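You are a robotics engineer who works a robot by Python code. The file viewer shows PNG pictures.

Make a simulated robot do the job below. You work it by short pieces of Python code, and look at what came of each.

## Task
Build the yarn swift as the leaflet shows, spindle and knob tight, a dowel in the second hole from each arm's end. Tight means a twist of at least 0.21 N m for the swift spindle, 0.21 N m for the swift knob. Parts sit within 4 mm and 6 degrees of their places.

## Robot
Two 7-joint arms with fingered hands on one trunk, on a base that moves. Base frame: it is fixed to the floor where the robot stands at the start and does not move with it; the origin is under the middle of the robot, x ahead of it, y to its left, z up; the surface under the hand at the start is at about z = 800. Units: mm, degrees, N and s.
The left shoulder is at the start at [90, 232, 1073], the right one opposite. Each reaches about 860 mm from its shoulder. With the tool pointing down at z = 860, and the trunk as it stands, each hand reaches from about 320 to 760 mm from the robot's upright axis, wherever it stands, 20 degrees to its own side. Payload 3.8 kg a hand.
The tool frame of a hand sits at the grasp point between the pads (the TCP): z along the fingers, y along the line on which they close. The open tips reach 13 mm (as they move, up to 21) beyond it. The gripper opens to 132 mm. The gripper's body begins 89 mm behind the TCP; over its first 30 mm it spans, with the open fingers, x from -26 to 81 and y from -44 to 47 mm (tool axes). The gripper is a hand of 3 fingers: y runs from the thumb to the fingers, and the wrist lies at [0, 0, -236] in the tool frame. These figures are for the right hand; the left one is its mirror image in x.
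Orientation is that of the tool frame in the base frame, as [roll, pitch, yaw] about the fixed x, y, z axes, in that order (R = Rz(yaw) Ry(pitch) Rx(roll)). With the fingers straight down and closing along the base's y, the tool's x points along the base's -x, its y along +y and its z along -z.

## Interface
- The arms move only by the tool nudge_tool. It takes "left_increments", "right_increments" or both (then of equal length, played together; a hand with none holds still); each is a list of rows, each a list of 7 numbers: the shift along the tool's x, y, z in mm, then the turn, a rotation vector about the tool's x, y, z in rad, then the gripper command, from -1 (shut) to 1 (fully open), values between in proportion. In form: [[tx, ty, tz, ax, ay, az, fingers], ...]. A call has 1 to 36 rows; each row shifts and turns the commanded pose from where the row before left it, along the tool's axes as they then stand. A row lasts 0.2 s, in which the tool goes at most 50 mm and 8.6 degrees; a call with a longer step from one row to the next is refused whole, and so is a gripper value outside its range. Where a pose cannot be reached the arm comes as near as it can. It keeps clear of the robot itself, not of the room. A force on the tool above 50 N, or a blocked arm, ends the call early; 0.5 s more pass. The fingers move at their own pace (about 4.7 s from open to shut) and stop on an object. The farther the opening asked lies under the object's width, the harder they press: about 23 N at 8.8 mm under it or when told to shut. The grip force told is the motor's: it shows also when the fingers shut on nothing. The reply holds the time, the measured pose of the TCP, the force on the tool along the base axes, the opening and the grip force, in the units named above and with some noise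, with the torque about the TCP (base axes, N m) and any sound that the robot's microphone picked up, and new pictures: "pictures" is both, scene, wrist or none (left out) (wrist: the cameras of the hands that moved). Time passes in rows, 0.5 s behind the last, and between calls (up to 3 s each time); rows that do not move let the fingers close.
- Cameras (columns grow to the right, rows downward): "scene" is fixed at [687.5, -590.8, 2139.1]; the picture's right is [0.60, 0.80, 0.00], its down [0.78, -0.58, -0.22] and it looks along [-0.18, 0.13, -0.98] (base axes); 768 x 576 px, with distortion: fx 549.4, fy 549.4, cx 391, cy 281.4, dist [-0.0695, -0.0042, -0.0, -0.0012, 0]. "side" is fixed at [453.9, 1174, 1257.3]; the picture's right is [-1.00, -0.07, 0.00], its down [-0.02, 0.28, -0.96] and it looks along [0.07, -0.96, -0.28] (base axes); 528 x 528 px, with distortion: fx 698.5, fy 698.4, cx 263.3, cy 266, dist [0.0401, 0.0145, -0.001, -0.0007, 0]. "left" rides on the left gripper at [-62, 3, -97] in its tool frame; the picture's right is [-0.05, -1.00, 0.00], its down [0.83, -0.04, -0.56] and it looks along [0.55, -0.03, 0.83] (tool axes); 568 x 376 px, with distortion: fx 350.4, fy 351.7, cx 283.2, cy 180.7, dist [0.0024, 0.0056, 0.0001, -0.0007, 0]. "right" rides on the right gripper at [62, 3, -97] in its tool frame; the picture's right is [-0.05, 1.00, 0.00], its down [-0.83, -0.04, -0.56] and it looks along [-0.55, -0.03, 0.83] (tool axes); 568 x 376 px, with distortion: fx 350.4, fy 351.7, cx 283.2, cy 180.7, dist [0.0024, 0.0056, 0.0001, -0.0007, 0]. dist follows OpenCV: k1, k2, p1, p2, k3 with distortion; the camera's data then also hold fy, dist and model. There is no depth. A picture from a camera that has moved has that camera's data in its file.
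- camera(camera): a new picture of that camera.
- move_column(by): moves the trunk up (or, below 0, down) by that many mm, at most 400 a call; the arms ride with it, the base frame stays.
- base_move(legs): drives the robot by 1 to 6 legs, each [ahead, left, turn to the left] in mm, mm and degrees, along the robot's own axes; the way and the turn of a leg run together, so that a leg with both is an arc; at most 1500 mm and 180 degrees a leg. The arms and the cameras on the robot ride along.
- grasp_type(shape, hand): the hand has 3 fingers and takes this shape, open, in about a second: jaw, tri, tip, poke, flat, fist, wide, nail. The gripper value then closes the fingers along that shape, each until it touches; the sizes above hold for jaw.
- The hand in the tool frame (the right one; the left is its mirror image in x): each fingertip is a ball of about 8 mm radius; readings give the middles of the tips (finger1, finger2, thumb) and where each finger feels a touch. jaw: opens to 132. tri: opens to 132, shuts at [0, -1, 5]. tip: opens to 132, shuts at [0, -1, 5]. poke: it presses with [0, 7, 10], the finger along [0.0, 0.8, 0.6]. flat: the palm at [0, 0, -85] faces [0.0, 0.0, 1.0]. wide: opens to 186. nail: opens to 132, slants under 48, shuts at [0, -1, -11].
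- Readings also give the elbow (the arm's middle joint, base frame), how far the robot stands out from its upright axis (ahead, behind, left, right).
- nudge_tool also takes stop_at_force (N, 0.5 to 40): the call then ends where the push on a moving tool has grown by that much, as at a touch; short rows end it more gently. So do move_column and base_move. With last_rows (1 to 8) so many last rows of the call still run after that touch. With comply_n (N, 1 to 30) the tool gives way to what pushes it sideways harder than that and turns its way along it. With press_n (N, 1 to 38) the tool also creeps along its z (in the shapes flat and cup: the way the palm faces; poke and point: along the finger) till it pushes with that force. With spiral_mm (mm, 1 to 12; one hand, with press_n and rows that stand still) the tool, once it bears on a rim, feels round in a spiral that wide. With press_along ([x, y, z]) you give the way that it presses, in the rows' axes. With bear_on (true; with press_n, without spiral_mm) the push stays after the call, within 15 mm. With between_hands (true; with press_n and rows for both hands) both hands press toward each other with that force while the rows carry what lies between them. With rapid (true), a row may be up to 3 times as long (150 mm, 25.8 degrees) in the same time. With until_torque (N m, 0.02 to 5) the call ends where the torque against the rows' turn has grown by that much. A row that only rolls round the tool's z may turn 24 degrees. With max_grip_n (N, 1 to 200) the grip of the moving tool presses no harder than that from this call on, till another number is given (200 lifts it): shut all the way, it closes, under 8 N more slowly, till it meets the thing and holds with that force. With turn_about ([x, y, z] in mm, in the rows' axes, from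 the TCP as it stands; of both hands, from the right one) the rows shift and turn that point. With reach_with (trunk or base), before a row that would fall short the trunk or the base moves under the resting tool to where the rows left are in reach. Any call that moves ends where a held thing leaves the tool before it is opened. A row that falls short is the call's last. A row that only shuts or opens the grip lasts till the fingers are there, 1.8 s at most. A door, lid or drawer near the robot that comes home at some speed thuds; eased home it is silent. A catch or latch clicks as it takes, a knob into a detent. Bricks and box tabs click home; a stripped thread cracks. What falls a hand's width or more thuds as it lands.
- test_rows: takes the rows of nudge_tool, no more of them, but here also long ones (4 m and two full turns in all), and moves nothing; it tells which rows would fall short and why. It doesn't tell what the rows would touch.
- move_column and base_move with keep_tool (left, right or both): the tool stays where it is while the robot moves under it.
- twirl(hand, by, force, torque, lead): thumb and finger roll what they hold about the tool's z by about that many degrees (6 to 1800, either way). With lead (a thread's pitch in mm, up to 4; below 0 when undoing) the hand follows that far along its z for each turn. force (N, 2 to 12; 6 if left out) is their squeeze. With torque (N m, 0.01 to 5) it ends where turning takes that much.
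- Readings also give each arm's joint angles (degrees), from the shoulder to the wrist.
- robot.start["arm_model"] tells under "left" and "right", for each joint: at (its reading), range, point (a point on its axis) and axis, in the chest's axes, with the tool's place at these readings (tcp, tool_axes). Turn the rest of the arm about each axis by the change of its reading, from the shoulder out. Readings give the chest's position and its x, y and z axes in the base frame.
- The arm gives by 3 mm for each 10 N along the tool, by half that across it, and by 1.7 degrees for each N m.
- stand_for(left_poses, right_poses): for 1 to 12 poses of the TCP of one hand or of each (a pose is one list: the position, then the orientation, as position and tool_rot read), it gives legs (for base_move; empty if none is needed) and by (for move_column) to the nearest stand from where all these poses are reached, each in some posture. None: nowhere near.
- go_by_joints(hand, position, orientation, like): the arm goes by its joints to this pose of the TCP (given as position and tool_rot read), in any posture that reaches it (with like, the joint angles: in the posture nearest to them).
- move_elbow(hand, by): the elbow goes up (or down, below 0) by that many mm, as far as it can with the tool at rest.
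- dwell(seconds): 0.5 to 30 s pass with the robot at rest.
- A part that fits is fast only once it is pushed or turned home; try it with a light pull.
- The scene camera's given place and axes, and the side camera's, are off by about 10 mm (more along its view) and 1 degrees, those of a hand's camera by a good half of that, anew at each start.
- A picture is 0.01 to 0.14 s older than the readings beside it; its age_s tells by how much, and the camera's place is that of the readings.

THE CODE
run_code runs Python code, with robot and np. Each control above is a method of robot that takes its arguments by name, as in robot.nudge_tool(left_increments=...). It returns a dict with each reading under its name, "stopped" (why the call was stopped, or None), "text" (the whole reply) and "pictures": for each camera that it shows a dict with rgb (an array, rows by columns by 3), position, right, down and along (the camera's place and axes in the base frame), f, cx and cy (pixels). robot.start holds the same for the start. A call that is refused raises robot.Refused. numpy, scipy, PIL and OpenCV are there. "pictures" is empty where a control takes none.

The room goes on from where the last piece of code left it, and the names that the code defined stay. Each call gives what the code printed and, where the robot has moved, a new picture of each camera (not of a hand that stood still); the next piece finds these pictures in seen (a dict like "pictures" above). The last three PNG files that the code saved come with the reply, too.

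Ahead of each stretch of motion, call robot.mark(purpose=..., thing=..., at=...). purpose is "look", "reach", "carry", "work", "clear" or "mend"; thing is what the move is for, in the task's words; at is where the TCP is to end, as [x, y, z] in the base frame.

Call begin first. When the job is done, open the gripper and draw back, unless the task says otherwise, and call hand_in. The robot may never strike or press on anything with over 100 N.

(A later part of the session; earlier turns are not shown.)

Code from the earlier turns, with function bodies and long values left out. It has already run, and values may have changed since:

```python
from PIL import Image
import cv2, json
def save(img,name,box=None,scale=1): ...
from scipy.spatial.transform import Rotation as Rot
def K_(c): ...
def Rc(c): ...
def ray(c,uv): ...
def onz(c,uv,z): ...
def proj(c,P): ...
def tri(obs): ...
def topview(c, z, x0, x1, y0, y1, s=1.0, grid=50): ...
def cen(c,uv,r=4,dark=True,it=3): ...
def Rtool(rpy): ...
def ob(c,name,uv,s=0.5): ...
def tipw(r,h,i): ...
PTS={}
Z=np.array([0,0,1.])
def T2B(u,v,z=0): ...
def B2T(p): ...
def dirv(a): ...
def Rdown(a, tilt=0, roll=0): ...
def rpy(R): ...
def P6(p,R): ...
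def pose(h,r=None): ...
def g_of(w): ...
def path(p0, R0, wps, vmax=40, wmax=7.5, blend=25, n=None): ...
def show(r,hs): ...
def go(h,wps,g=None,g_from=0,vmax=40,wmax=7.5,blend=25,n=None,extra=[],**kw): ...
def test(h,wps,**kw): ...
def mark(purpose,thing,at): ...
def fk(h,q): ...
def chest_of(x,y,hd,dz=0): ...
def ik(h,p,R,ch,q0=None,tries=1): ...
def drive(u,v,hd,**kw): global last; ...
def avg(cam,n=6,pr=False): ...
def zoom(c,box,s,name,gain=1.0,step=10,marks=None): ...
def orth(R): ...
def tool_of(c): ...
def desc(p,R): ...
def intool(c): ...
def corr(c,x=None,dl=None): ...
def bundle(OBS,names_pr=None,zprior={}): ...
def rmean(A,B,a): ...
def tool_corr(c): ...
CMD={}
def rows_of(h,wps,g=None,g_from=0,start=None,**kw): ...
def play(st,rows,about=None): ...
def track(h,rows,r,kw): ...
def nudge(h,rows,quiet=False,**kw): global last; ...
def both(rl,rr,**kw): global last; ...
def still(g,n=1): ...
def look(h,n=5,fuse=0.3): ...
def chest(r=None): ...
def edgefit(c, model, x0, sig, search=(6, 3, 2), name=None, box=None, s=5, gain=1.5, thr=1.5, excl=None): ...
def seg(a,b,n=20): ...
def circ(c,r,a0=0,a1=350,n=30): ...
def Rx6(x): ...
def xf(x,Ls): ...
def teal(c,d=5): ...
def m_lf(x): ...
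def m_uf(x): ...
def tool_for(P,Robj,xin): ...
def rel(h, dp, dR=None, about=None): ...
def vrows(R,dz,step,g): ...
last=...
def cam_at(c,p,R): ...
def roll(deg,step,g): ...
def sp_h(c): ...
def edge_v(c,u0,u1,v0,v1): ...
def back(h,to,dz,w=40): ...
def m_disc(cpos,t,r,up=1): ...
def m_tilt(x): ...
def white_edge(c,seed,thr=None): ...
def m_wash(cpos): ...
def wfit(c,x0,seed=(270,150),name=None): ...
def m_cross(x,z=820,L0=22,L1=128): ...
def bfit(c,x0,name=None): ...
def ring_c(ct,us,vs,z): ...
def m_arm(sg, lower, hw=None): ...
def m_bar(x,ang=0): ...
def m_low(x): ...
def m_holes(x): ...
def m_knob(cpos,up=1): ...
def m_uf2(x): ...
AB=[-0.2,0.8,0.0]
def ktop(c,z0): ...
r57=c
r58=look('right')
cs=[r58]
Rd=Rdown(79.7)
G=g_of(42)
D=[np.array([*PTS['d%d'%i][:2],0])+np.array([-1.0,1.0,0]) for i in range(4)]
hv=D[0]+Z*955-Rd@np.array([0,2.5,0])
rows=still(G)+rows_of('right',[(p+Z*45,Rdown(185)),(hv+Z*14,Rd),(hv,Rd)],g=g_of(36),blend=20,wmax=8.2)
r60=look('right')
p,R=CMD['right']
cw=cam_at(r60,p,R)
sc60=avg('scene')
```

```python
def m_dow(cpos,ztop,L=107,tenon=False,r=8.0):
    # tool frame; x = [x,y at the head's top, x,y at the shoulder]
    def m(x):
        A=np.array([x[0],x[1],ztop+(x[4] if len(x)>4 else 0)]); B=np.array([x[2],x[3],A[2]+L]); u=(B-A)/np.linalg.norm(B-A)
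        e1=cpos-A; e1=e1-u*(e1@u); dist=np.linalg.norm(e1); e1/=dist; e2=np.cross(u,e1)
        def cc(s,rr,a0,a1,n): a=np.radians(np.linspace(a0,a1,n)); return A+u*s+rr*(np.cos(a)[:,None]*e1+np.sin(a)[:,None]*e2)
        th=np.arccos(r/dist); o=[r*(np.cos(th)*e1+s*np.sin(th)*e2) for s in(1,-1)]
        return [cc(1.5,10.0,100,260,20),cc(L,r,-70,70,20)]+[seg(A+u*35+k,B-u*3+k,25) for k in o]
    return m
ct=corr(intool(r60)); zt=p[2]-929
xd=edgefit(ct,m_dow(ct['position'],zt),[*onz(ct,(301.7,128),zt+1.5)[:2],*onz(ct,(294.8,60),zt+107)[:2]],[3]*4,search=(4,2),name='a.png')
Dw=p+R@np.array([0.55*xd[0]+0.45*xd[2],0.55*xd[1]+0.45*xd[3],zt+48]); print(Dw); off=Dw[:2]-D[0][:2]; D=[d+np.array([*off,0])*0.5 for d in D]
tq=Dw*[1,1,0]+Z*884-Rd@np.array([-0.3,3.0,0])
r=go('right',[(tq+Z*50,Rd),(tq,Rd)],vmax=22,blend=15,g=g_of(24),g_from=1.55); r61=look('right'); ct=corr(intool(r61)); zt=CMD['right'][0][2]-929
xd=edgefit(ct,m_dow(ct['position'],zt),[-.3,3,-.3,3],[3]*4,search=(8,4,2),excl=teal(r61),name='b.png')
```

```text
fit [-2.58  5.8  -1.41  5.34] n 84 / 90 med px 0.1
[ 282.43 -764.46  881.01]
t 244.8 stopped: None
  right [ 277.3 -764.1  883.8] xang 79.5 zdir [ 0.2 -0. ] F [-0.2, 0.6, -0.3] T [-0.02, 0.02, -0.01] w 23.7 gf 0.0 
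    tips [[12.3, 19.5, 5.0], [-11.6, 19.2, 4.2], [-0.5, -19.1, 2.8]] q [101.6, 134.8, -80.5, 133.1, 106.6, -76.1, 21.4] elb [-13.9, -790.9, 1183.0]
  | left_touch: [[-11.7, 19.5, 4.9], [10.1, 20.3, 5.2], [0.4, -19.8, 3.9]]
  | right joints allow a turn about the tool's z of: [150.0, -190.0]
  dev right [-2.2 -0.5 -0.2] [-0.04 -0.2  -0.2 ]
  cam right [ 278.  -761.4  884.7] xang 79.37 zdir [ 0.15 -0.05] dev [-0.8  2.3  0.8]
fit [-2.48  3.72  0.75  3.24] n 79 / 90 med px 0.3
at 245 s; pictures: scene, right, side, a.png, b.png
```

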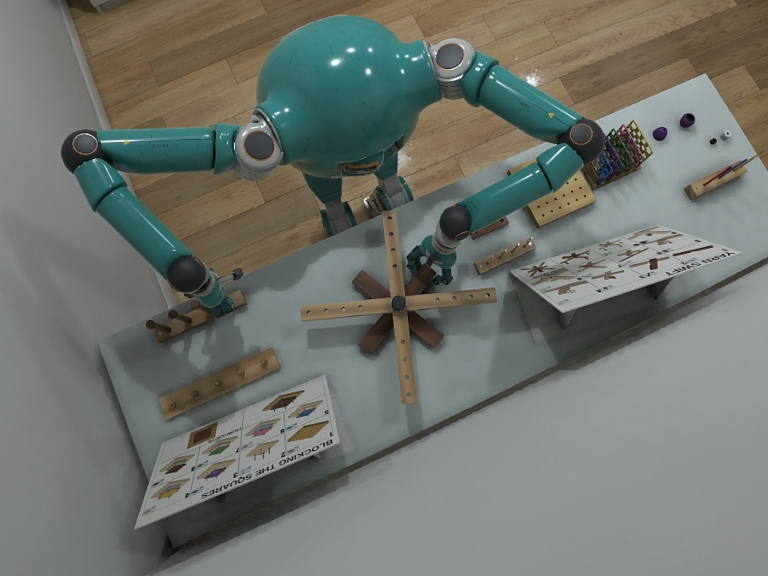

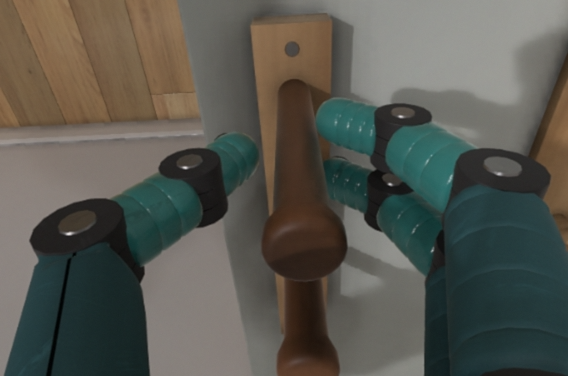

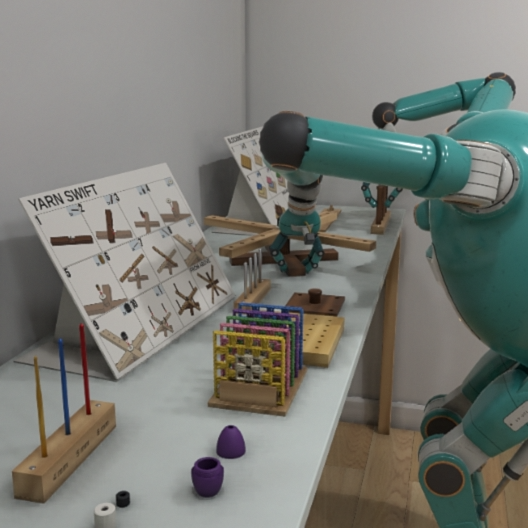

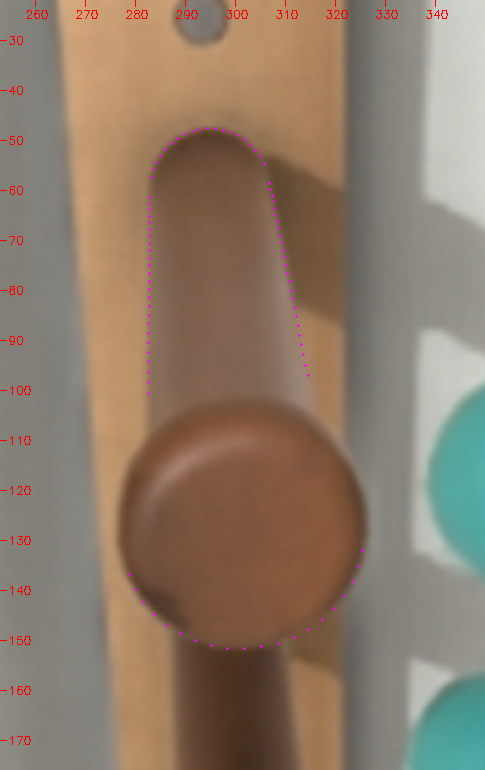

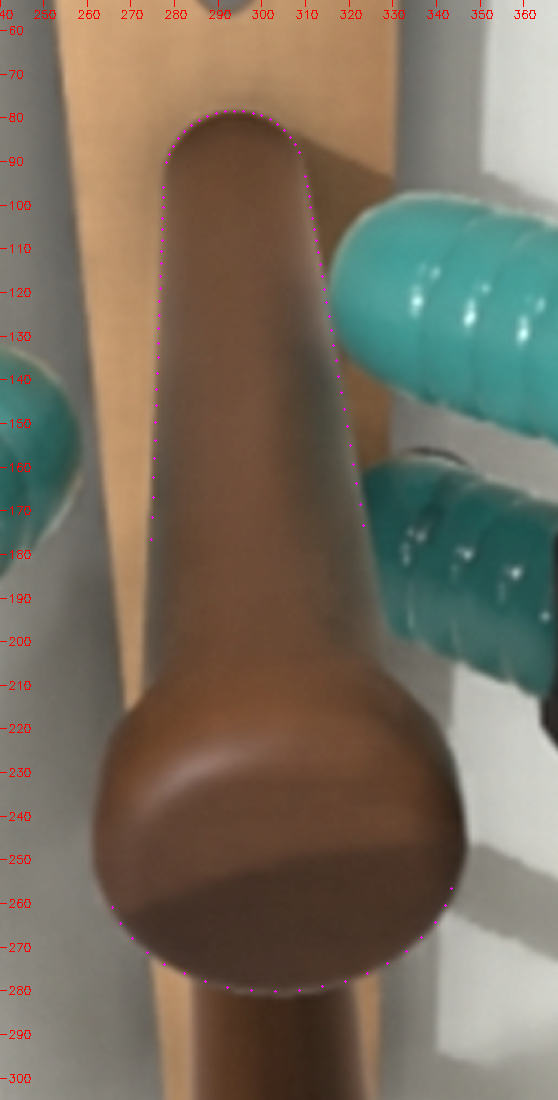

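```python
cs=avg('scene'); cd=avg('side'); cr=avg('right')
Image.fromarray(cs['rgb']).save('a.png'); Image.fromarray(cd['rgb']).save('b.png'); Image.fromarray(cr['rgb']).resize((1136,752)).save('c.png')
print(last['text'])
```

```text
t: 244.8
left_position: [500.4, -333.0, 819.7]
left_tool_rot: [179.8, -20.0, -74.4]
left_wrist_force: [1.2, -1.1, 0.2]
left_torque: [-0.01, 0.05, 0.05]
left_width: 34.9
left_grip_force: 23.1
left_shape: jaw
left_fingertips: [[-11.6, 24.7, 5.1], [12.2, 25.2, 5.1], [0.0, -26.5, 3.7]]
left_touch: [[-11.7, 19.5, 4.9], [10.1, 20.3, 5.2], [0.4, -19.8, 3.9]]
left_joint angles: [122.6, 57.9, -94.4, 123.5, -97.6, 54.3, 121.5]
left_elbow: [505.6, 29.2, 1132.6]
right_position: [277.3, -764.1, 883.8]
right_tool_rot: [179.8, 0.0, 79.5]
right_wrist_force: [-0.2, 0.6, -0.3]
right_torque: [-0.02, 0.02, -0.01]
right_width: 23.7
right_grip_force: 0.0
right_shape: jaw
right_fingertips: [[12.3, 19.5, 5.0], [-11.6, 19.2, 4.2], [-0.5, -19.1, 2.8]]
right_joint angles: [101.6, 134.8, -80.5, 133.1, 106.6, -76.1, 21.4]
right_elbow: [-13.9, -790.9, 1183.0]
right joints allow a turn about the tool's z of: [150.0, -190.0]
trunk travel left (down, up): [-362.0, 119.0]
robot x, y, heading: [66.3, -266.2, -10.4]
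stands out: [498.0, 280.0, 442.0, 601.0]
chest position: [109.3, -276.0, 1061.3]
chest axes: [[0.8684, -0.1608, -0.4692], [0.1821, 0.9833, 0.0], [0.4613, -0.0855, 0.8831]]
at 245 s; pictures: a.png, b.png, c.png
```

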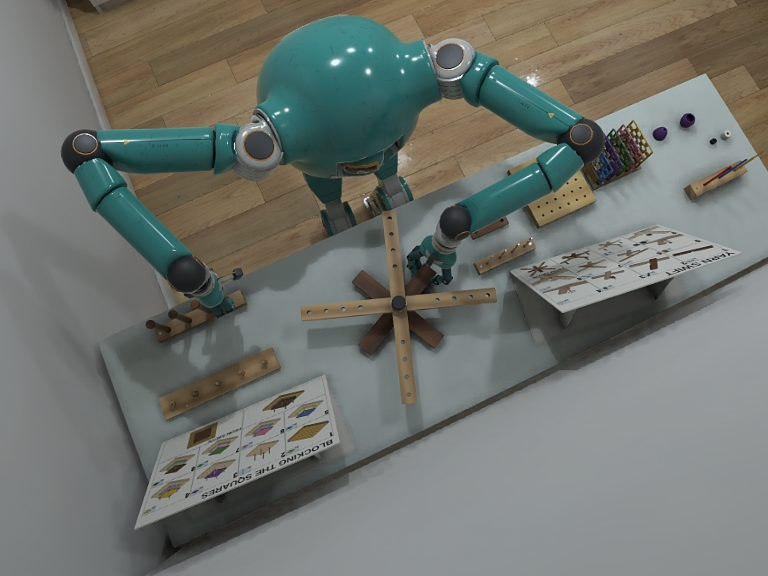

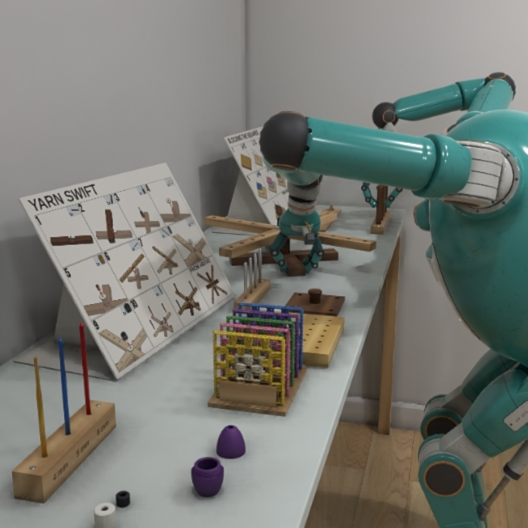

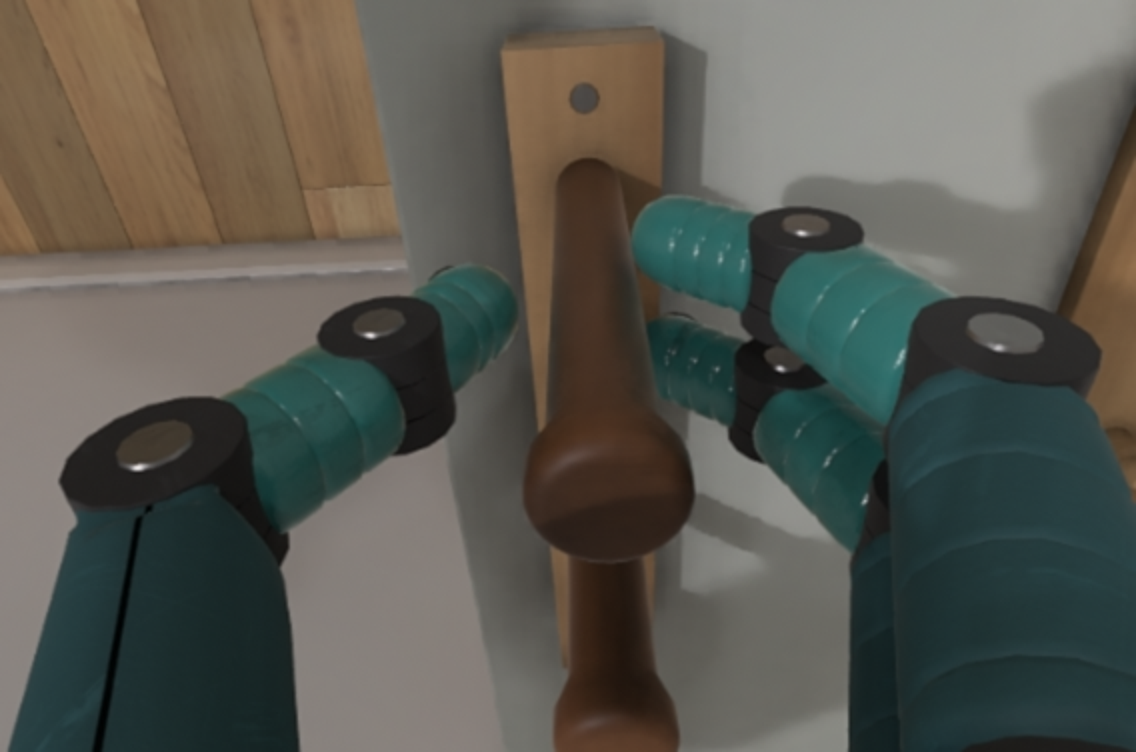

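```python
cd=avg('side',12); cs=avg('scene',12)
zoom(cd,(70,240,240,390),6,'a.png',1.4); zoom(cs,(505,230,645,320),8,'b.png',1.4)
```

```text
at 245 s; pictures: a.png, b.png
```

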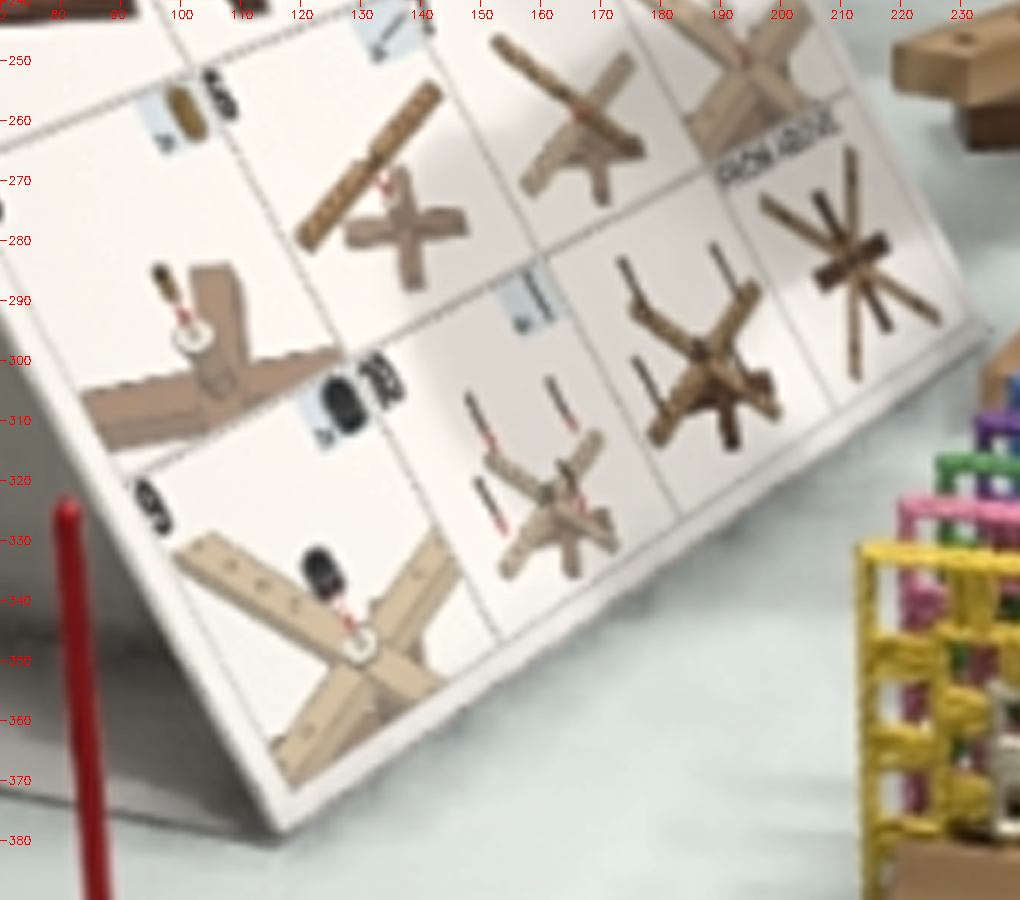

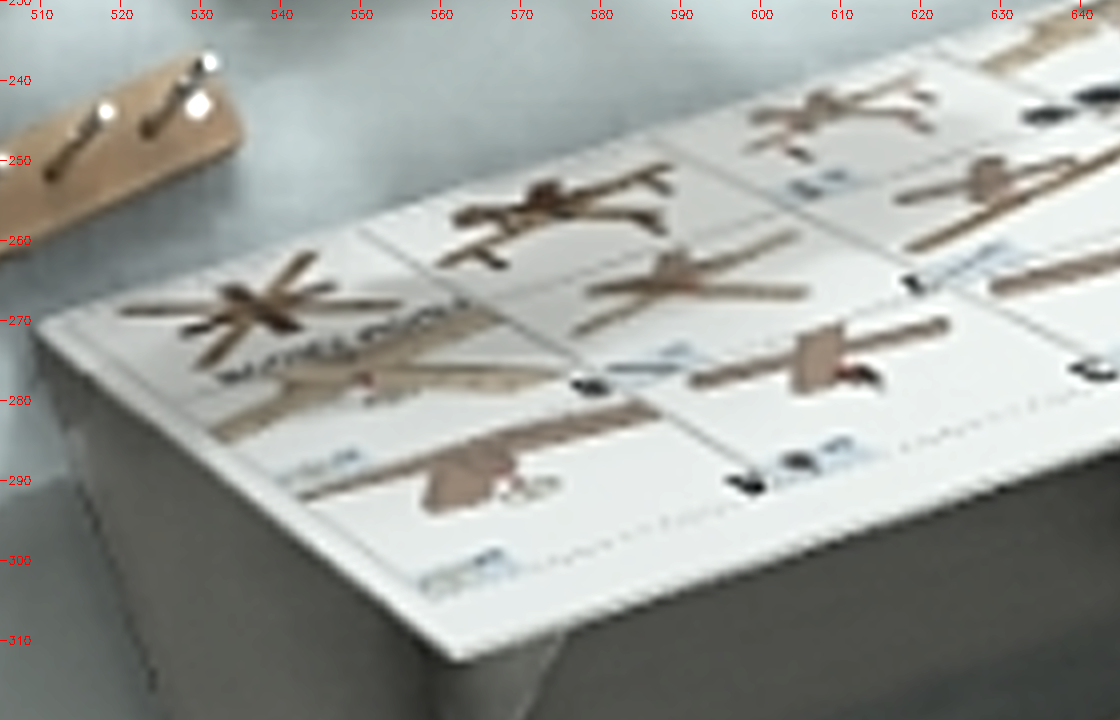

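```python
mark('reach','dowel',CMD['right'][0])
r=nudge('right',still(-1,2),max_grip_n=12)
print(r.get('right_touch'))
c=look('right'); ct=corr(intool(c))
xd=edgefit(ct,m_dow(ct['position'],-45),[-2.5,3.7,0.75,3.2],[3,3,3,3],search=(6,3,2),excl=teal(c),name='a.png')
```

```text
t 247.0 stopped: None
  right [ 277.6 -764.2  883.4] xang 79.5 zdir [ 0.3 -0.1] F [0.2, 0.2, 2.4] T [-0.01, -0.05, -0.02] w 7.0 gf 9.4 
    tips [[11.4, 10.0, 5.1], [-11.8, 12.0, 5.0], [0.2, -11.0, 2.9]] q [101.6, 134.8, -80.6, 133.2, 106.5, -75.9, 21.4] elb [-15.0, -788.9, 1179.9]
  | left_mean force: [0.31, -0.05, 0.43]
  | left_touch: [[-12.5, 19.7, 4.7], [10.3, 20.6, 4.5], [-0.2, -20.0, 4.0]]
  | right_mean force: [0.13, -0.01, 0.32]
  | right_touch: [[6.0, 6.8, 4.9], [-7.4, 8.0, 4.7], [-0.4, -3.5, 4.4]]
  | right joints allow a turn about the tool's z of: [150.0, -190.0]
  dev right [-1.  -1.1 -0.8] [-0.03 -0.21 -0.06]
[[6.0, 6.8, 4.9], [-7.4, 8.0, 4.7], [-0.4, -3.5, 4.4]]
  cam right [ 278.3 -761.5  884.3] xang 79.36 zdir [ 0.24 -0.09] dev [-0.   1.9  0.4]
fit [-5.6   3.52  0.8   2.53] n 61 / 90 med px 0.2
at 247 s; pictures: scene, right, side, a.png
```

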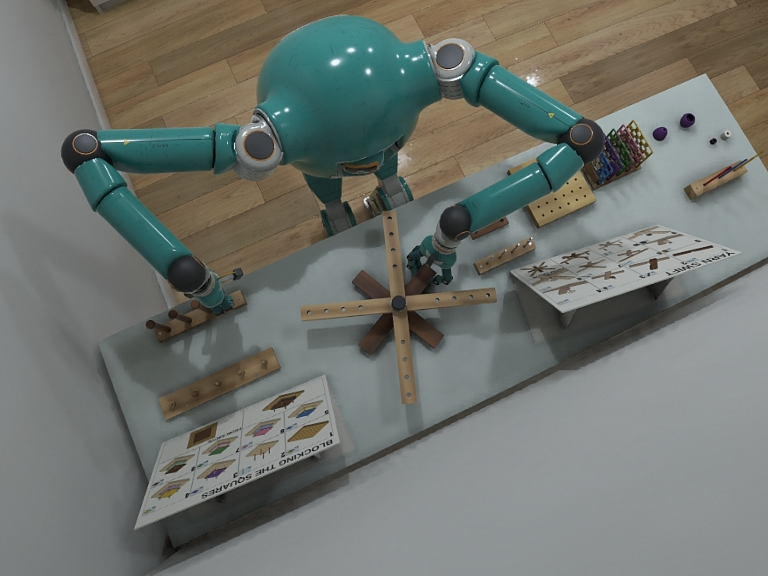

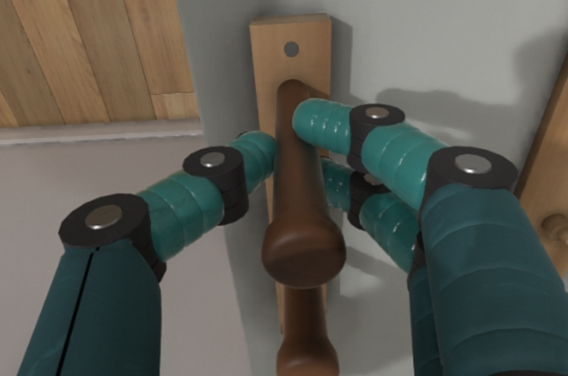

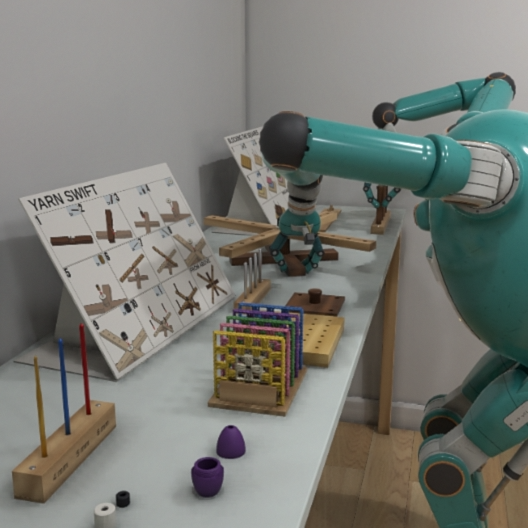

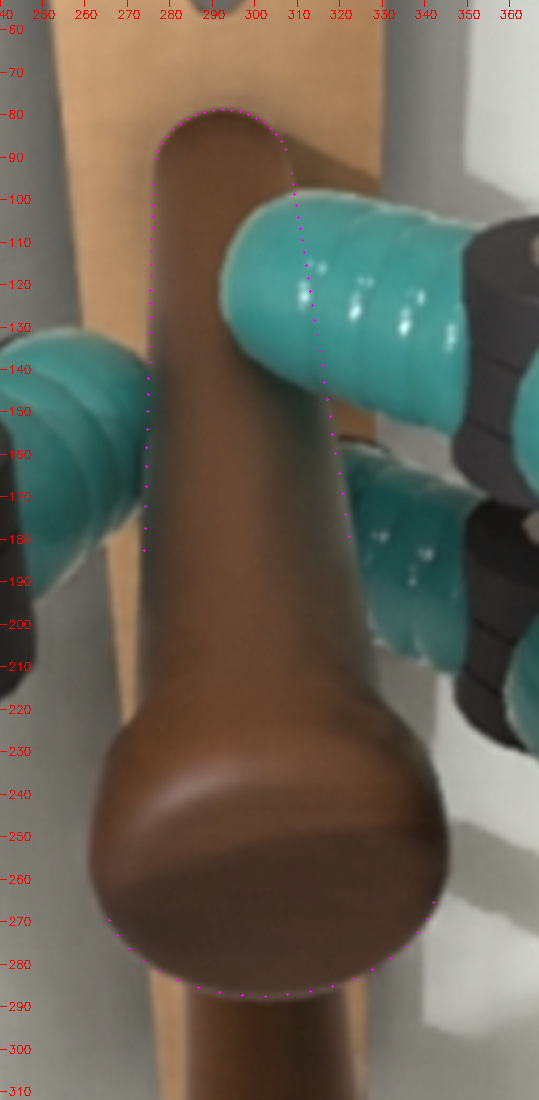

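```python
cs=avg('scene',8); ccs=corr(cs)
def m_arms(x): return m_bar(x)+m_bar(x,90)
xs=edgefit(ccs,m_arms,[531,-437,881,60.3],[3,3,0.5,2],search=(4,2),excl=teal(cs),name='a.png')
H={k:np.array([xs[0],xs[1],881])+170*dirv(xs[3]+k-60) for k in (60,150,240,330)}
print({k:np.round(v,1) for k,v in H.items()})
p,R=CMD['right']; print(p)
for k,angs in ((240,(80,100)),(330,(80,100,120,140)),(60,(100,120,140,160)),(150,(100,120,140,160))):
    for a in angs:
        q=H[k].copy(); q[2]=975; q2=q.copy(); q2[2]=943
        print(k,a,end=' ')
        test('right',[(p+Z*100,R),(q,Rdown(a)),(q2,Rdown(a))])
```

```text
fit [ 531.26 -436.41  880.91   60.46] n 187 / 192 med px 0.2
{60: array([ 615.1, -288.5,  881. ]), 150: array([ 383.4, -352.6,  881. ]), 240: array([ 447.4, -584.3,  881. ]), 330: array([ 679.2, -520.2,  881. ])}
[ 278.31 -762.83  884.06]
240 80 every row is in reach
right fingertips at the last pose, as now bent (base frame): [[460.0, -575.0, 936.0], [457.0, -599.0, 936.0], [437.0, -583.0, 938.0]]
240 100 every row is in reach
right fingertips at the last pose, as now bent (base frame): [[455.0, -571.0, 936.0], [461.0, -594.0, 936.0], [437.0, -587.0, 938.0]]
330 80 every row is in reach
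right fingertips at the last pose, as now bent (base frame): [[692.0, -512.0, 935.0], [689.0, -536.0, 936.0], [669.0, -520.0, 938.0]]
330 100 every row is in reach
right fingertips at the last pose, as now bent (base frame): [[688.0, -508.0, 935.0], [694.0, -531.0, 936.0], [669.0, -523.0, 938.0]]
330 120 every row is in reach
right fingertips at the last pose, as now bent (base frame): [[682.0, -506.0, 936.0], [696.0, -526.0, 936.0], [670.0, -527.0, 938.0]]
330 140 every row is in reach
right fingertips at the last pose, as now bent (base frame): [[677.0, -506.0, 936.0], [697.0, -520.0, 936.0], [673.0, -530.0, 938.0]]
60 100 every row is in reach
right fingertips at the last pose, as now bent (base frame): [[624.0, -276.0, 935.0], [630.0, -299.0, 935.0], [606.0, -291.0, 937.0]]
60 120 every row is in reach
right fingertips at the last pose, as now bent (base frame): [[619.0, -274.0, 936.0], [633.0, -294.0, 936.0], [607.0, -295.0, 938.0]]
60 140 every row is in reach
right fingertips at the last pose, as now bent (base frame): [[614.0, -274.0, 936.0], [633.0, -288.0, 936.0], [609.0, -298.0, 938.0]]
60 160 every row is in reach
right fingertips at the last pose, as now bent (base frame): [[609.0, -276.0, 935.0], [632.0, -282.0, 935.0], [613.0, -300.0, 938.0]]
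150 100 every row is in reach
right fingertips at the last pose, as now bent (base frame): [[392.0, -339.0, 936.0], [398.0, -362.0, 936.0], [373.0, -355.0, 938.0]]
150 120 every row is in reach
right fingertips at the last pose, as now bent (base frame): [[387.0, -338.0, 936.0], [401.0, -357.0, 936.0], [375.0, -358.0, 938.0]]
150 140 every row is in reach
right fingertips at the last pose, as now bent (base frame): [[382.0, -337.0, 936.0], [401.0, -351.0, 936.0], [377.0, -361.0, 938.0]]
150 160 every row is in reach
right fingertips at the last pose, as now bent (base frame): [[377.0, -339.0, 936.0], [400.0, -346.0, 936.0], [381.0, -363.0, 938.0]]
at 247 s; pictures: scene, side, a.png
```

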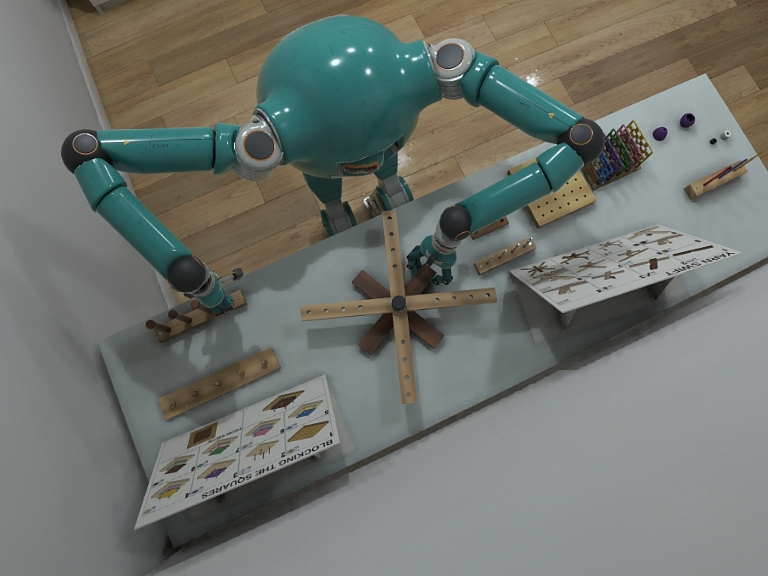

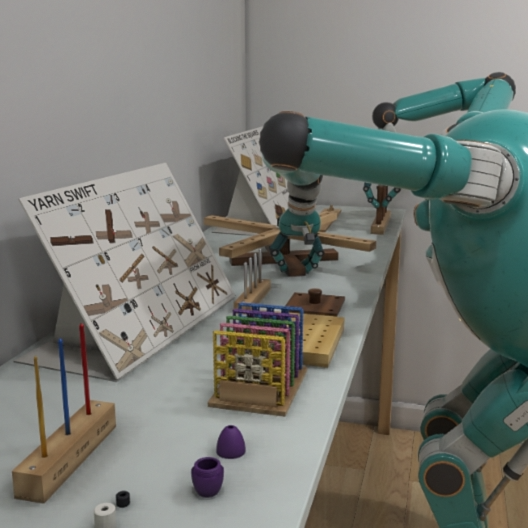

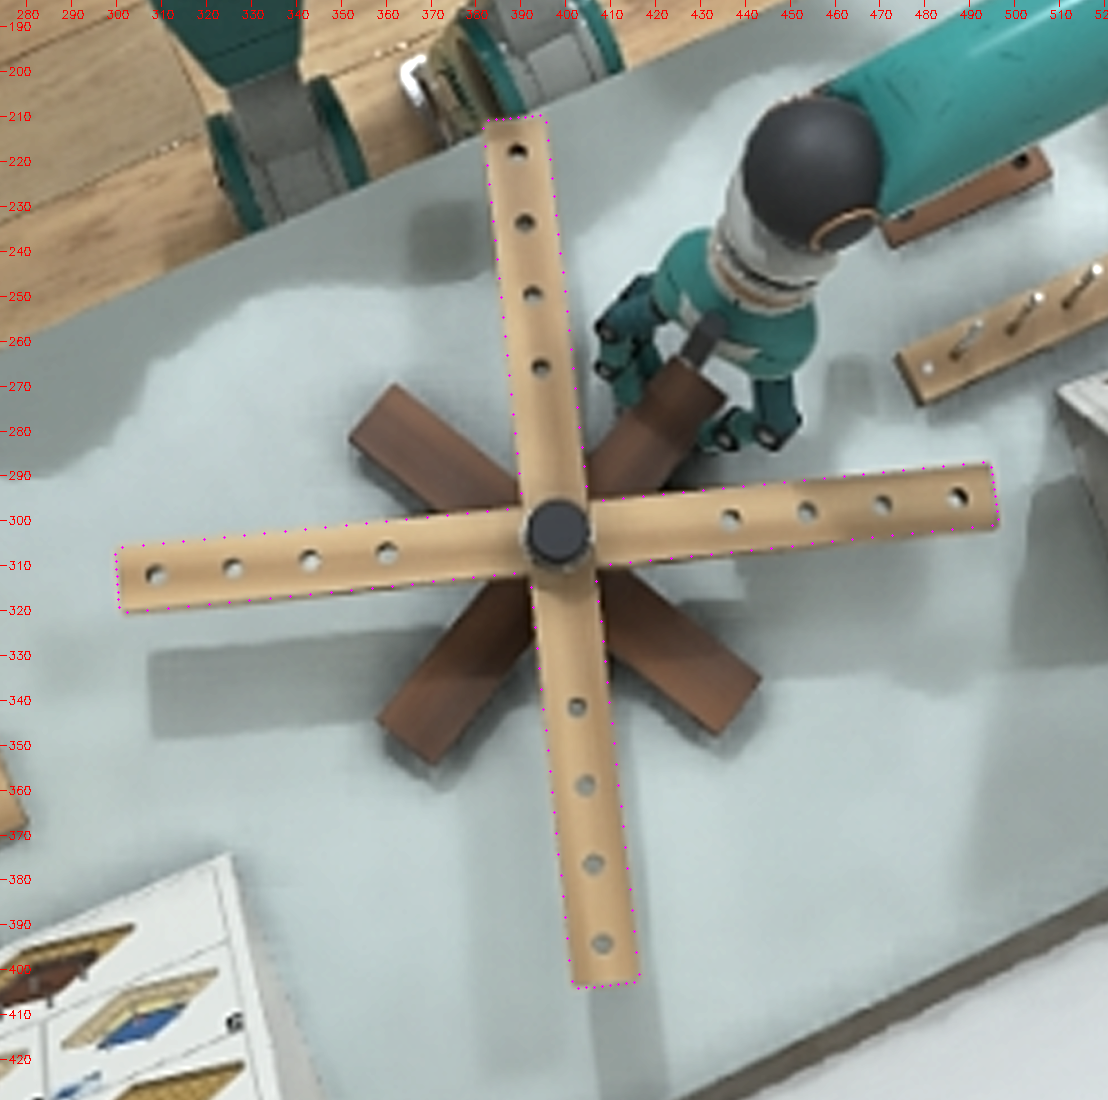

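```python
p,R=CMD['right']; Rg=Rdown(79.7)
tgt=H[240]-Rg@np.array([1.0,2.5,62]); print(tgt)
mark('carry','dowel',tgt)
hov=tgt+Z*32
mid=p+0.45*(hov-p); mid[2]=995
rows=vrows(R,5,5,-1)+vrows(R,18,9,-1)
st=play(CMD['right'],rows,None)
rows+=rows_of('right',[(p+Z*75,R),(mid,Rg),(hov+Z*15,Rg),(hov,Rg)],start=st,vmax=35,blend=40)
r=nudge('right',rows)
print(r.get('right_touch'))
c=look('right'); ct=corr(intool(c))
xd=edgefit(ct,m_dow(ct['position'],-45),xd,[5,5,5,5],search=(10,6,3,2),excl=teal(c),name='a.png')
zoom(c,(200,0,400,140),6,'b.png',1.5)
```

```text
[ 444.81 -584.84  943.  ]
t 250.4 stopped: None
  right [ 443.2 -585.4  974.4] xang 79.4 zdir [-0.2  0. ] F [-0.2, 0.6, -0.5] T [0.0, 0.0, 0.0] w 6.9 gf 8.7 
    tips [[12.4, 10.3, 4.7], [-11.8, 12.0, 5.0], [0.5, -11.5, 4.5]] q [111.5, 84.7, -56.6, 118.6, 110.1, -102.1, 63.9] elb [249.2, -798.8, 1138.1]
  | left_touch: [[-12.3, 20.0, 4.7], [11.2, 20.1, 5.3], [-0.3, -19.5, 4.5]]
  | right_touch: [[6.3, 7.3, 5.0], [-6.6, 7.6, 5.4], [-0.2, -3.9, 3.7]]
  | right joints allow a turn about the tool's z of: [110.0, -240.0]
  dev right [-1.6 -0.6 -0.6] [ 0.04  0.2  -0.3 ]
[[6.3, 7.3, 5.0], [-6.6, 7.6, 5.4], [-0.2, -3.9, 3.7]]
  cam right [ 445.1 -583.9  973.4] xang 79.33 zdir [-0.04  0.12] dev [ 0.8  1.1 -1.4]
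fit [-5.46  4.81  1.37  1.01] n 62 / 90 med px 0.19
at 250 s; pictures: scene, right, side, a.png, b.png
```

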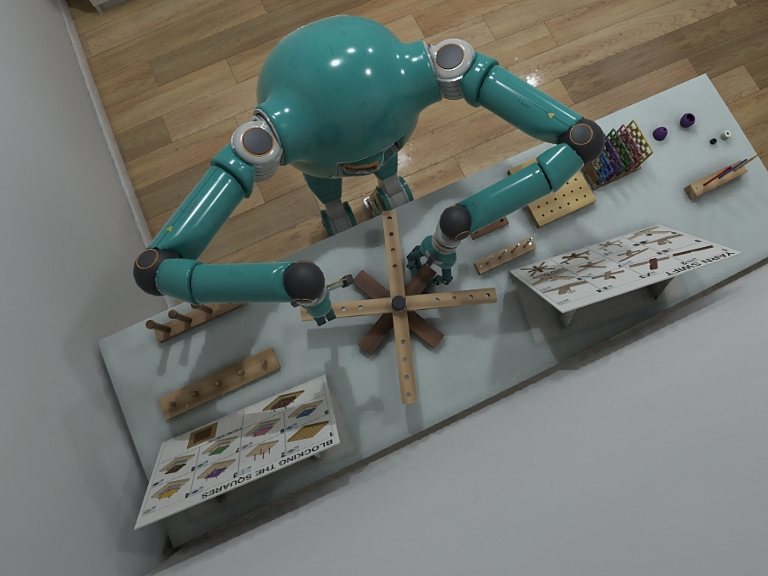

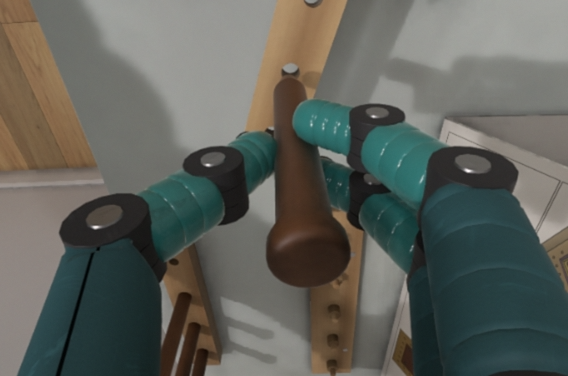

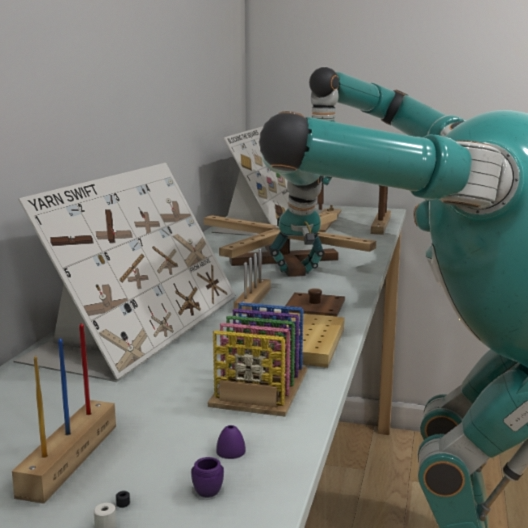

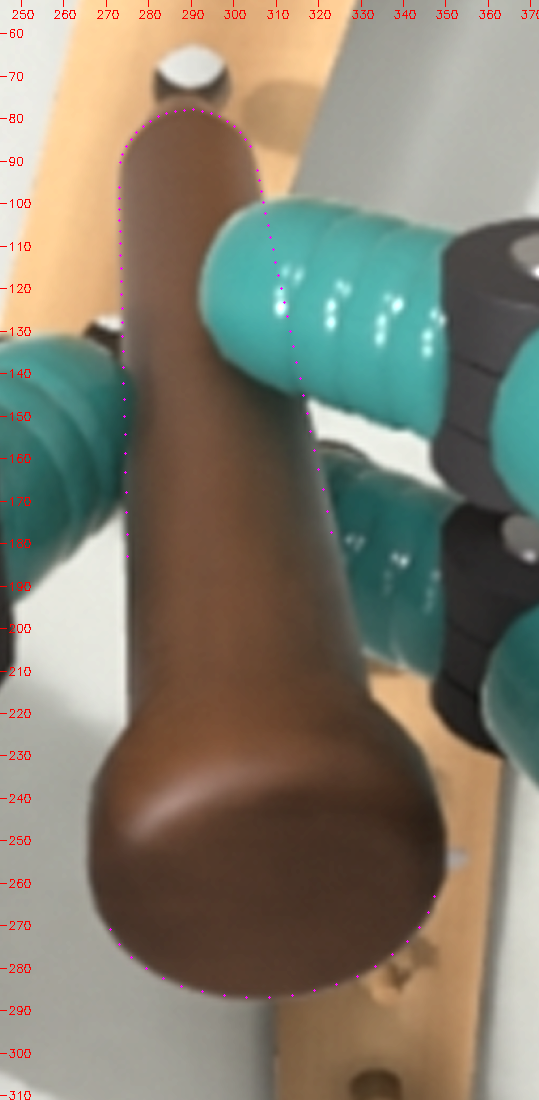

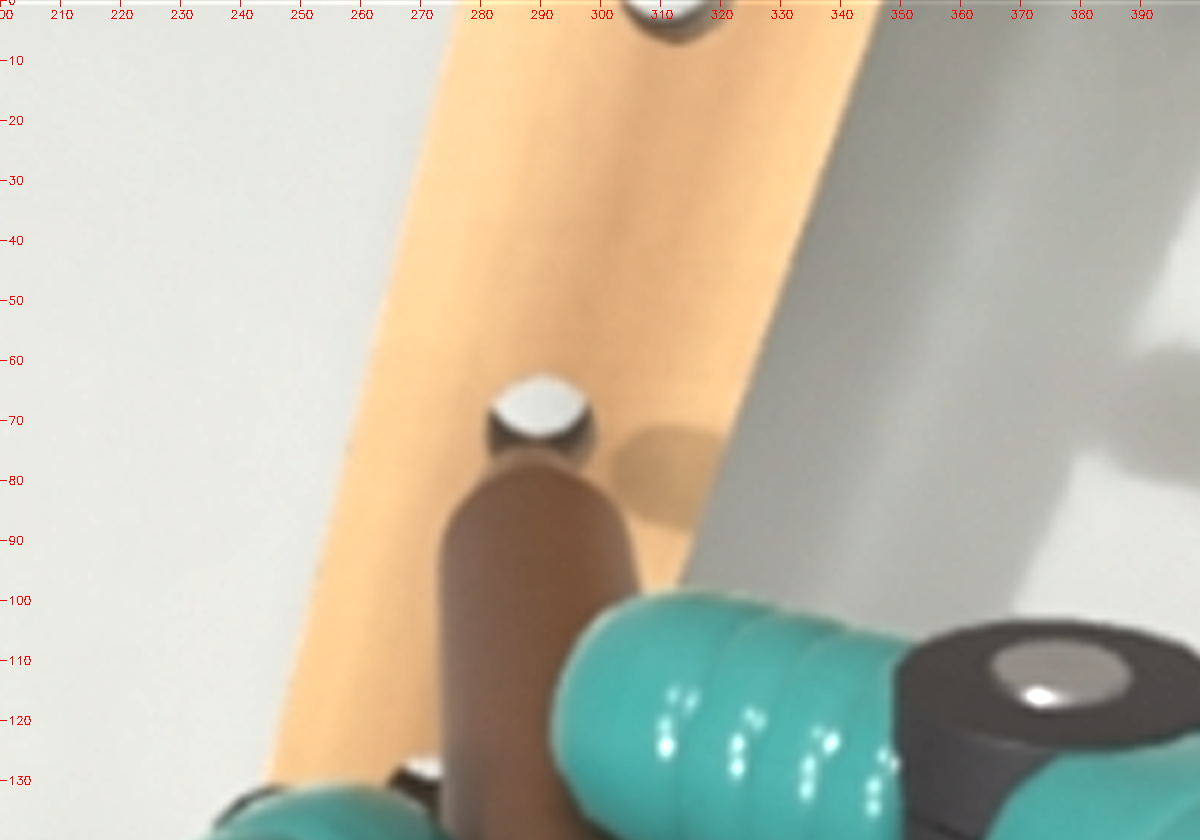

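```python
def m_arm_hole(x,span=(-45,45),a0=0,a1=350):
    c0=np.array(x[:3]); a=dirv(x[3]); b=dirv(x[3]+90)
    return [circ(c0,5.13,a0,a1,40),circ(c0-40*a,5.13,n=20)]+[seg(c0+span[0]*a+t*17*b,c0+span[1]*a+t*17*b,30) for t in (1,-1)]
def dowmask(c,ct,xd,ztop=-45,L=107,Lt=16,d=3):
    m=np.zeros(c['rgb'].shape[:2],np.uint8)
    A=np.array([xd[0],xd[1],ztop]); B=np.array([xd[2],xd[3],ztop+L]); u=(B-A)/np.linalg.norm(B-A)
    for P in (np.vstack([circ(A,10.5),circ(A+u*15,10.5)]),np.vstack([circ(A,8),circ(B,8)]),np.vstack([circ(B,5),circ(B+u*Lt,5)])):
        cv2.fillConvexPoly(m,cv2.convexHull(np.round(proj(ct,P)).astype(np.int32)),1)
    return cv2.dilate(m,np.ones((d,d),np.uint8))>0
c=look('right',8); ct=corr(intool(c))
xd=edgefit(ct,m_dow(ct['position'],-45),xd,[5,5,5,5],search=(3,2),excl=teal(c))
p,R=CMD['right']; cw=cam_at(c,p,R)
ex=teal(c)|dowmask(c,ct,xd)
xh=edgefit(cw,m_arm_hole,list(H[240])+[240.4],[3,3,3,2],search=(6,3,2),excl=ex,name='a.png',box=(220,0,380,150),s=7,gain=1.0)
xh2=edgefit(cw,m_arm_hole,list(xh[:2])+[881,xh[3]],[3,3,.05,2],search=(3,2),excl=ex)
print(p,'hole in tool',R.T@(xh[:3]-p),R.T@(xh2[:3]-p))
A=np.array([xd[0]+3.25,xd[1]-0.3,-45]); B=np.array([xd[2],xd[3],62]); u=(B-A)/np.linalg.norm(B-A); print(u)
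mk=[]
for Lt in (12,14,16,18): print(Lt,proj(ct,B+u*Lt+np.array([4.85,0,0])))
zoom(c,(270,55,310,95),24,'b.png',1.6,step=5)
```

```text
cam right [ 445.1 -583.9  973.4] xang 79.33 zdir [-0.04  0.12] dev [ 0.5  0.8 -1. ]
fit [-5.47  4.82  1.38  0.99] n 62 / 90 med px 0.18
fit [ 446.99 -582.08  881.74  240.34] n 69 / 120 med px 0.1
fit [ 446.97 -582.24  881.    240.25] n 70 / 120 med px 0.19
[ 444.71 -584.46  974.09] hole in tool [ 2.67  1.9  92.35] [ 2.51  1.91 93.09]
[ 0.03 -0.03  1.  ]
12 [[287.65  75.36]]
14 [[287.5   74.07]]
16 [[287.35  72.8 ]]
18 [[287.2   71.55]]
at 250 s; pictures: a.png, b.png
```

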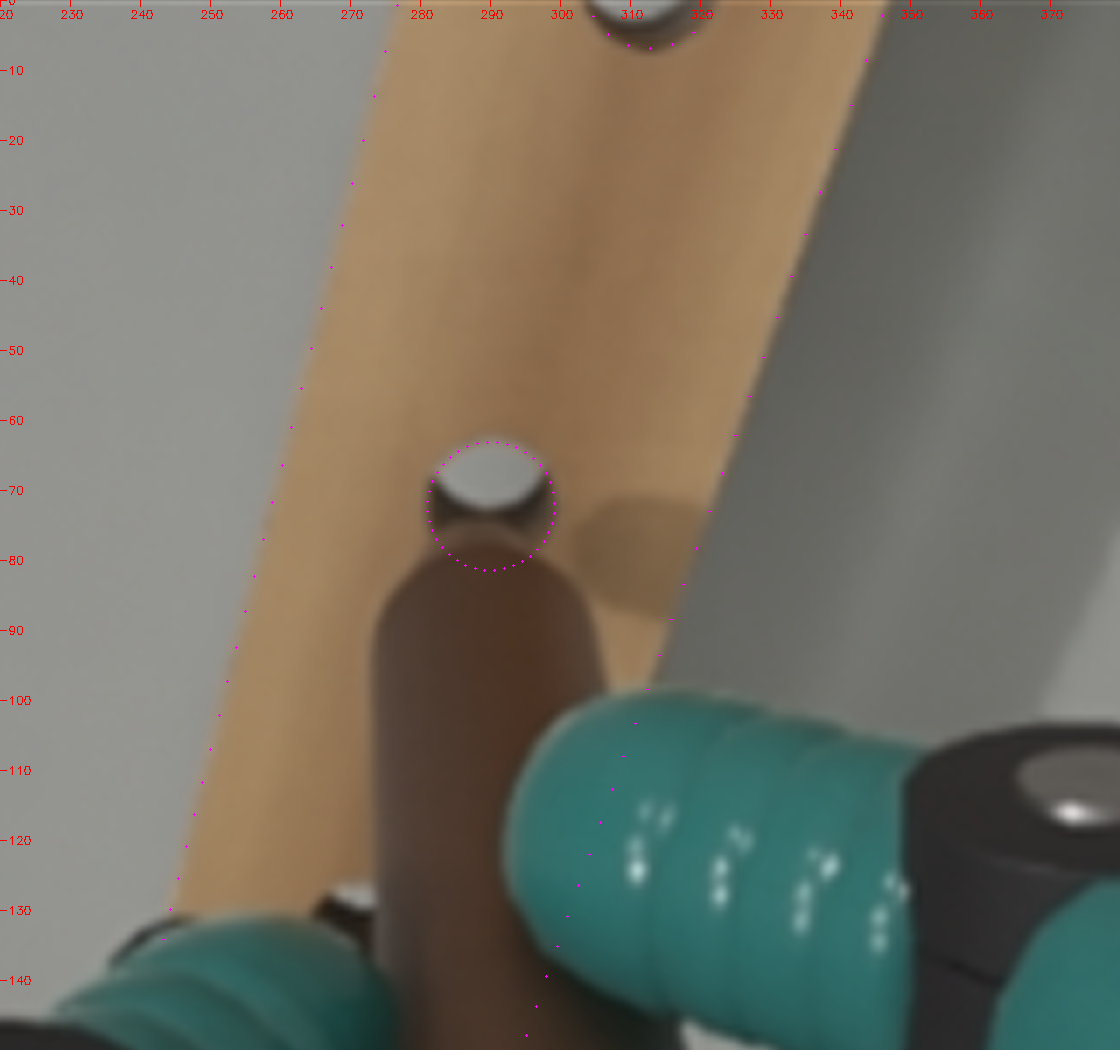

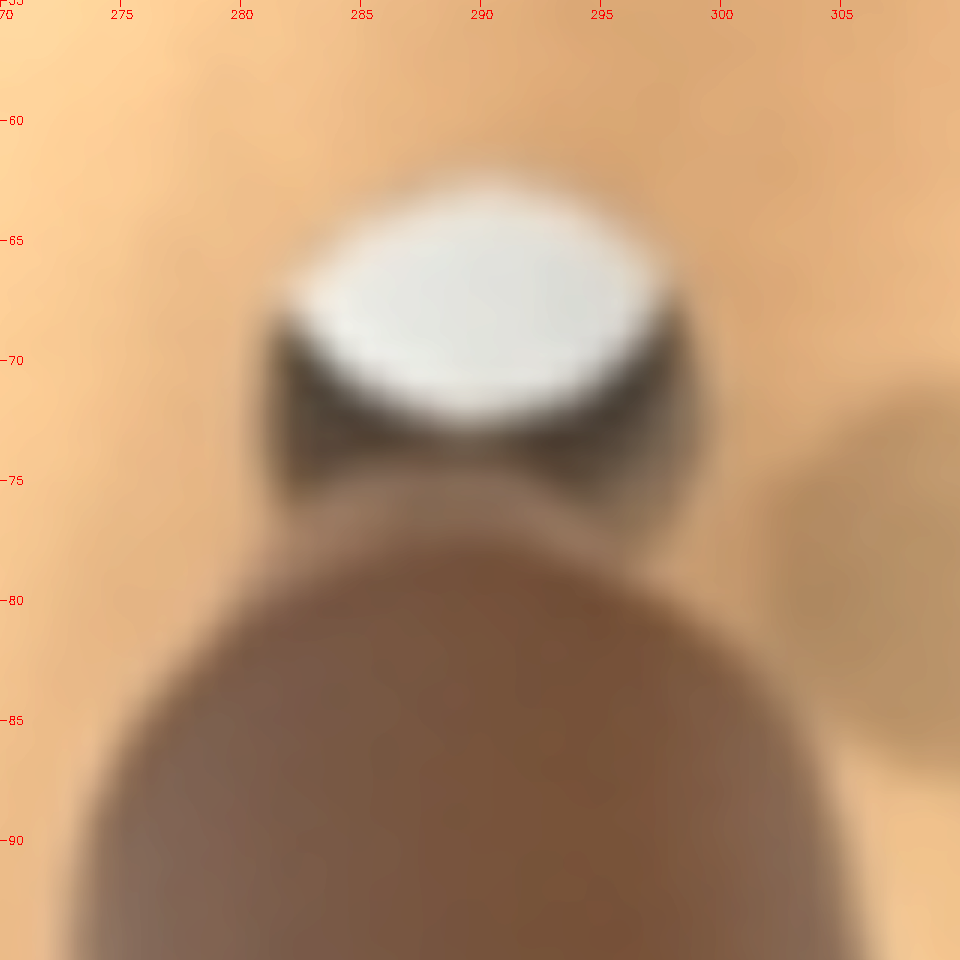

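```python
def dow_axis(xd,ztop=-45):
    A=np.array([xd[0]+3.25,xd[1]-0.3,ztop]); B=np.array([xd[2],xd[3],ztop+107]); u=(B-A)/np.linalg.norm(B-A); return B,u,B+15*u
def upright(R,u,frac=1.0):
    a=R@u; w=np.cross(a,-Z); return Rot.from_rotvec(w*frac).as_matrix()@R
B,u,tip=dow_axis(xd); p,R=CMD['right']; Q=upright(R,u)
hole=np.array([xh[0],xh[1],881.4]); q=hole+Z*2.5-Q@tip
print(q,desc(q,Q))
r=go('right',[(q,Q)],vmax=8,wmax=2)
c=look('right',6); ct=corr(intool(c))
xd=edgefit(ct,m_dow(ct['position'],-45),xd,[5,5,5,5],search=(4,3,2),excl=teal(c))
p,R=CMD['right']; cw=cam_at(c,p,R)
ex=teal(c)|dowmask(c,ct,xd)
xh=edgefit(cw,m_arm_hole,list(hole)+[240.3],[2,2,1,1],search=(4,3,2),excl=ex,name='a.png',box=(220,0,380,180),s=7,gain=1.0)
B,u,tip=dow_axis(xd); print('tip',p+R@tip,'hole',xh,'lean',np.degrees(R@u)[:2])
zoom(c,(265,60,315,110),20,'b.png',1.6,step=5)
```

```text
[ 444.14 -580.84  960.85] [ 444.1 -580.8  960.8] xang 79.44 zdir [ 1.5  -2.23]
t 251.3 stopped: None
  right [ 444.2 -582.4  960.9] xang 79.4 zdir [ 1.5 -2.3] F [1.1, -0.1, -0.3] T [0.03, 0.03, 0.05] w 7.0 gf 9.0 
    tips [[11.9, 10.4, 5.0], [-11.8, 12.0, 5.0], [0.5, -11.5, 4.5]] q [110.9, 83.8, -57.4, 121.4, 106.6, -101.3, 66.4] elb [253.8, -800.8, 1134.4]
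  | left_touch: [[-12.3, 20.3, 4.6], [11.2, 20.2, 5.3], [-0.9, -20.1, 4.7]]
  | right_touch: [[5.5, 6.8, 4.6], [-7.4, 8.2, 4.9], [0.4, -3.6, 4.1]]
  | right joints allow a turn about the tool's z of: [100.0, -240.0]
  dev right [ 0.1 -1.6  0.1] [-0.08  0.   -0.04]
  cam right [ 445.4 -581.8  961.6] xang 79.39 zdir [ 1.44 -2.31] dev [ 1.2 -0.5  0.7]
fit [-5.39  4.73  1.44  1.  ] n 60 / 90 med px 0.3
fit [ 445.76 -582.47  881.8   239.91] n 55 / 120 med px 0.17
tip [ 447.37 -582.7   884.13] hole [ 445.76 -582.47  881.8   239.91] lean [ 0.03 -0.05]
at 251 s; pictures: scene, right, side, a.png, b.png
```

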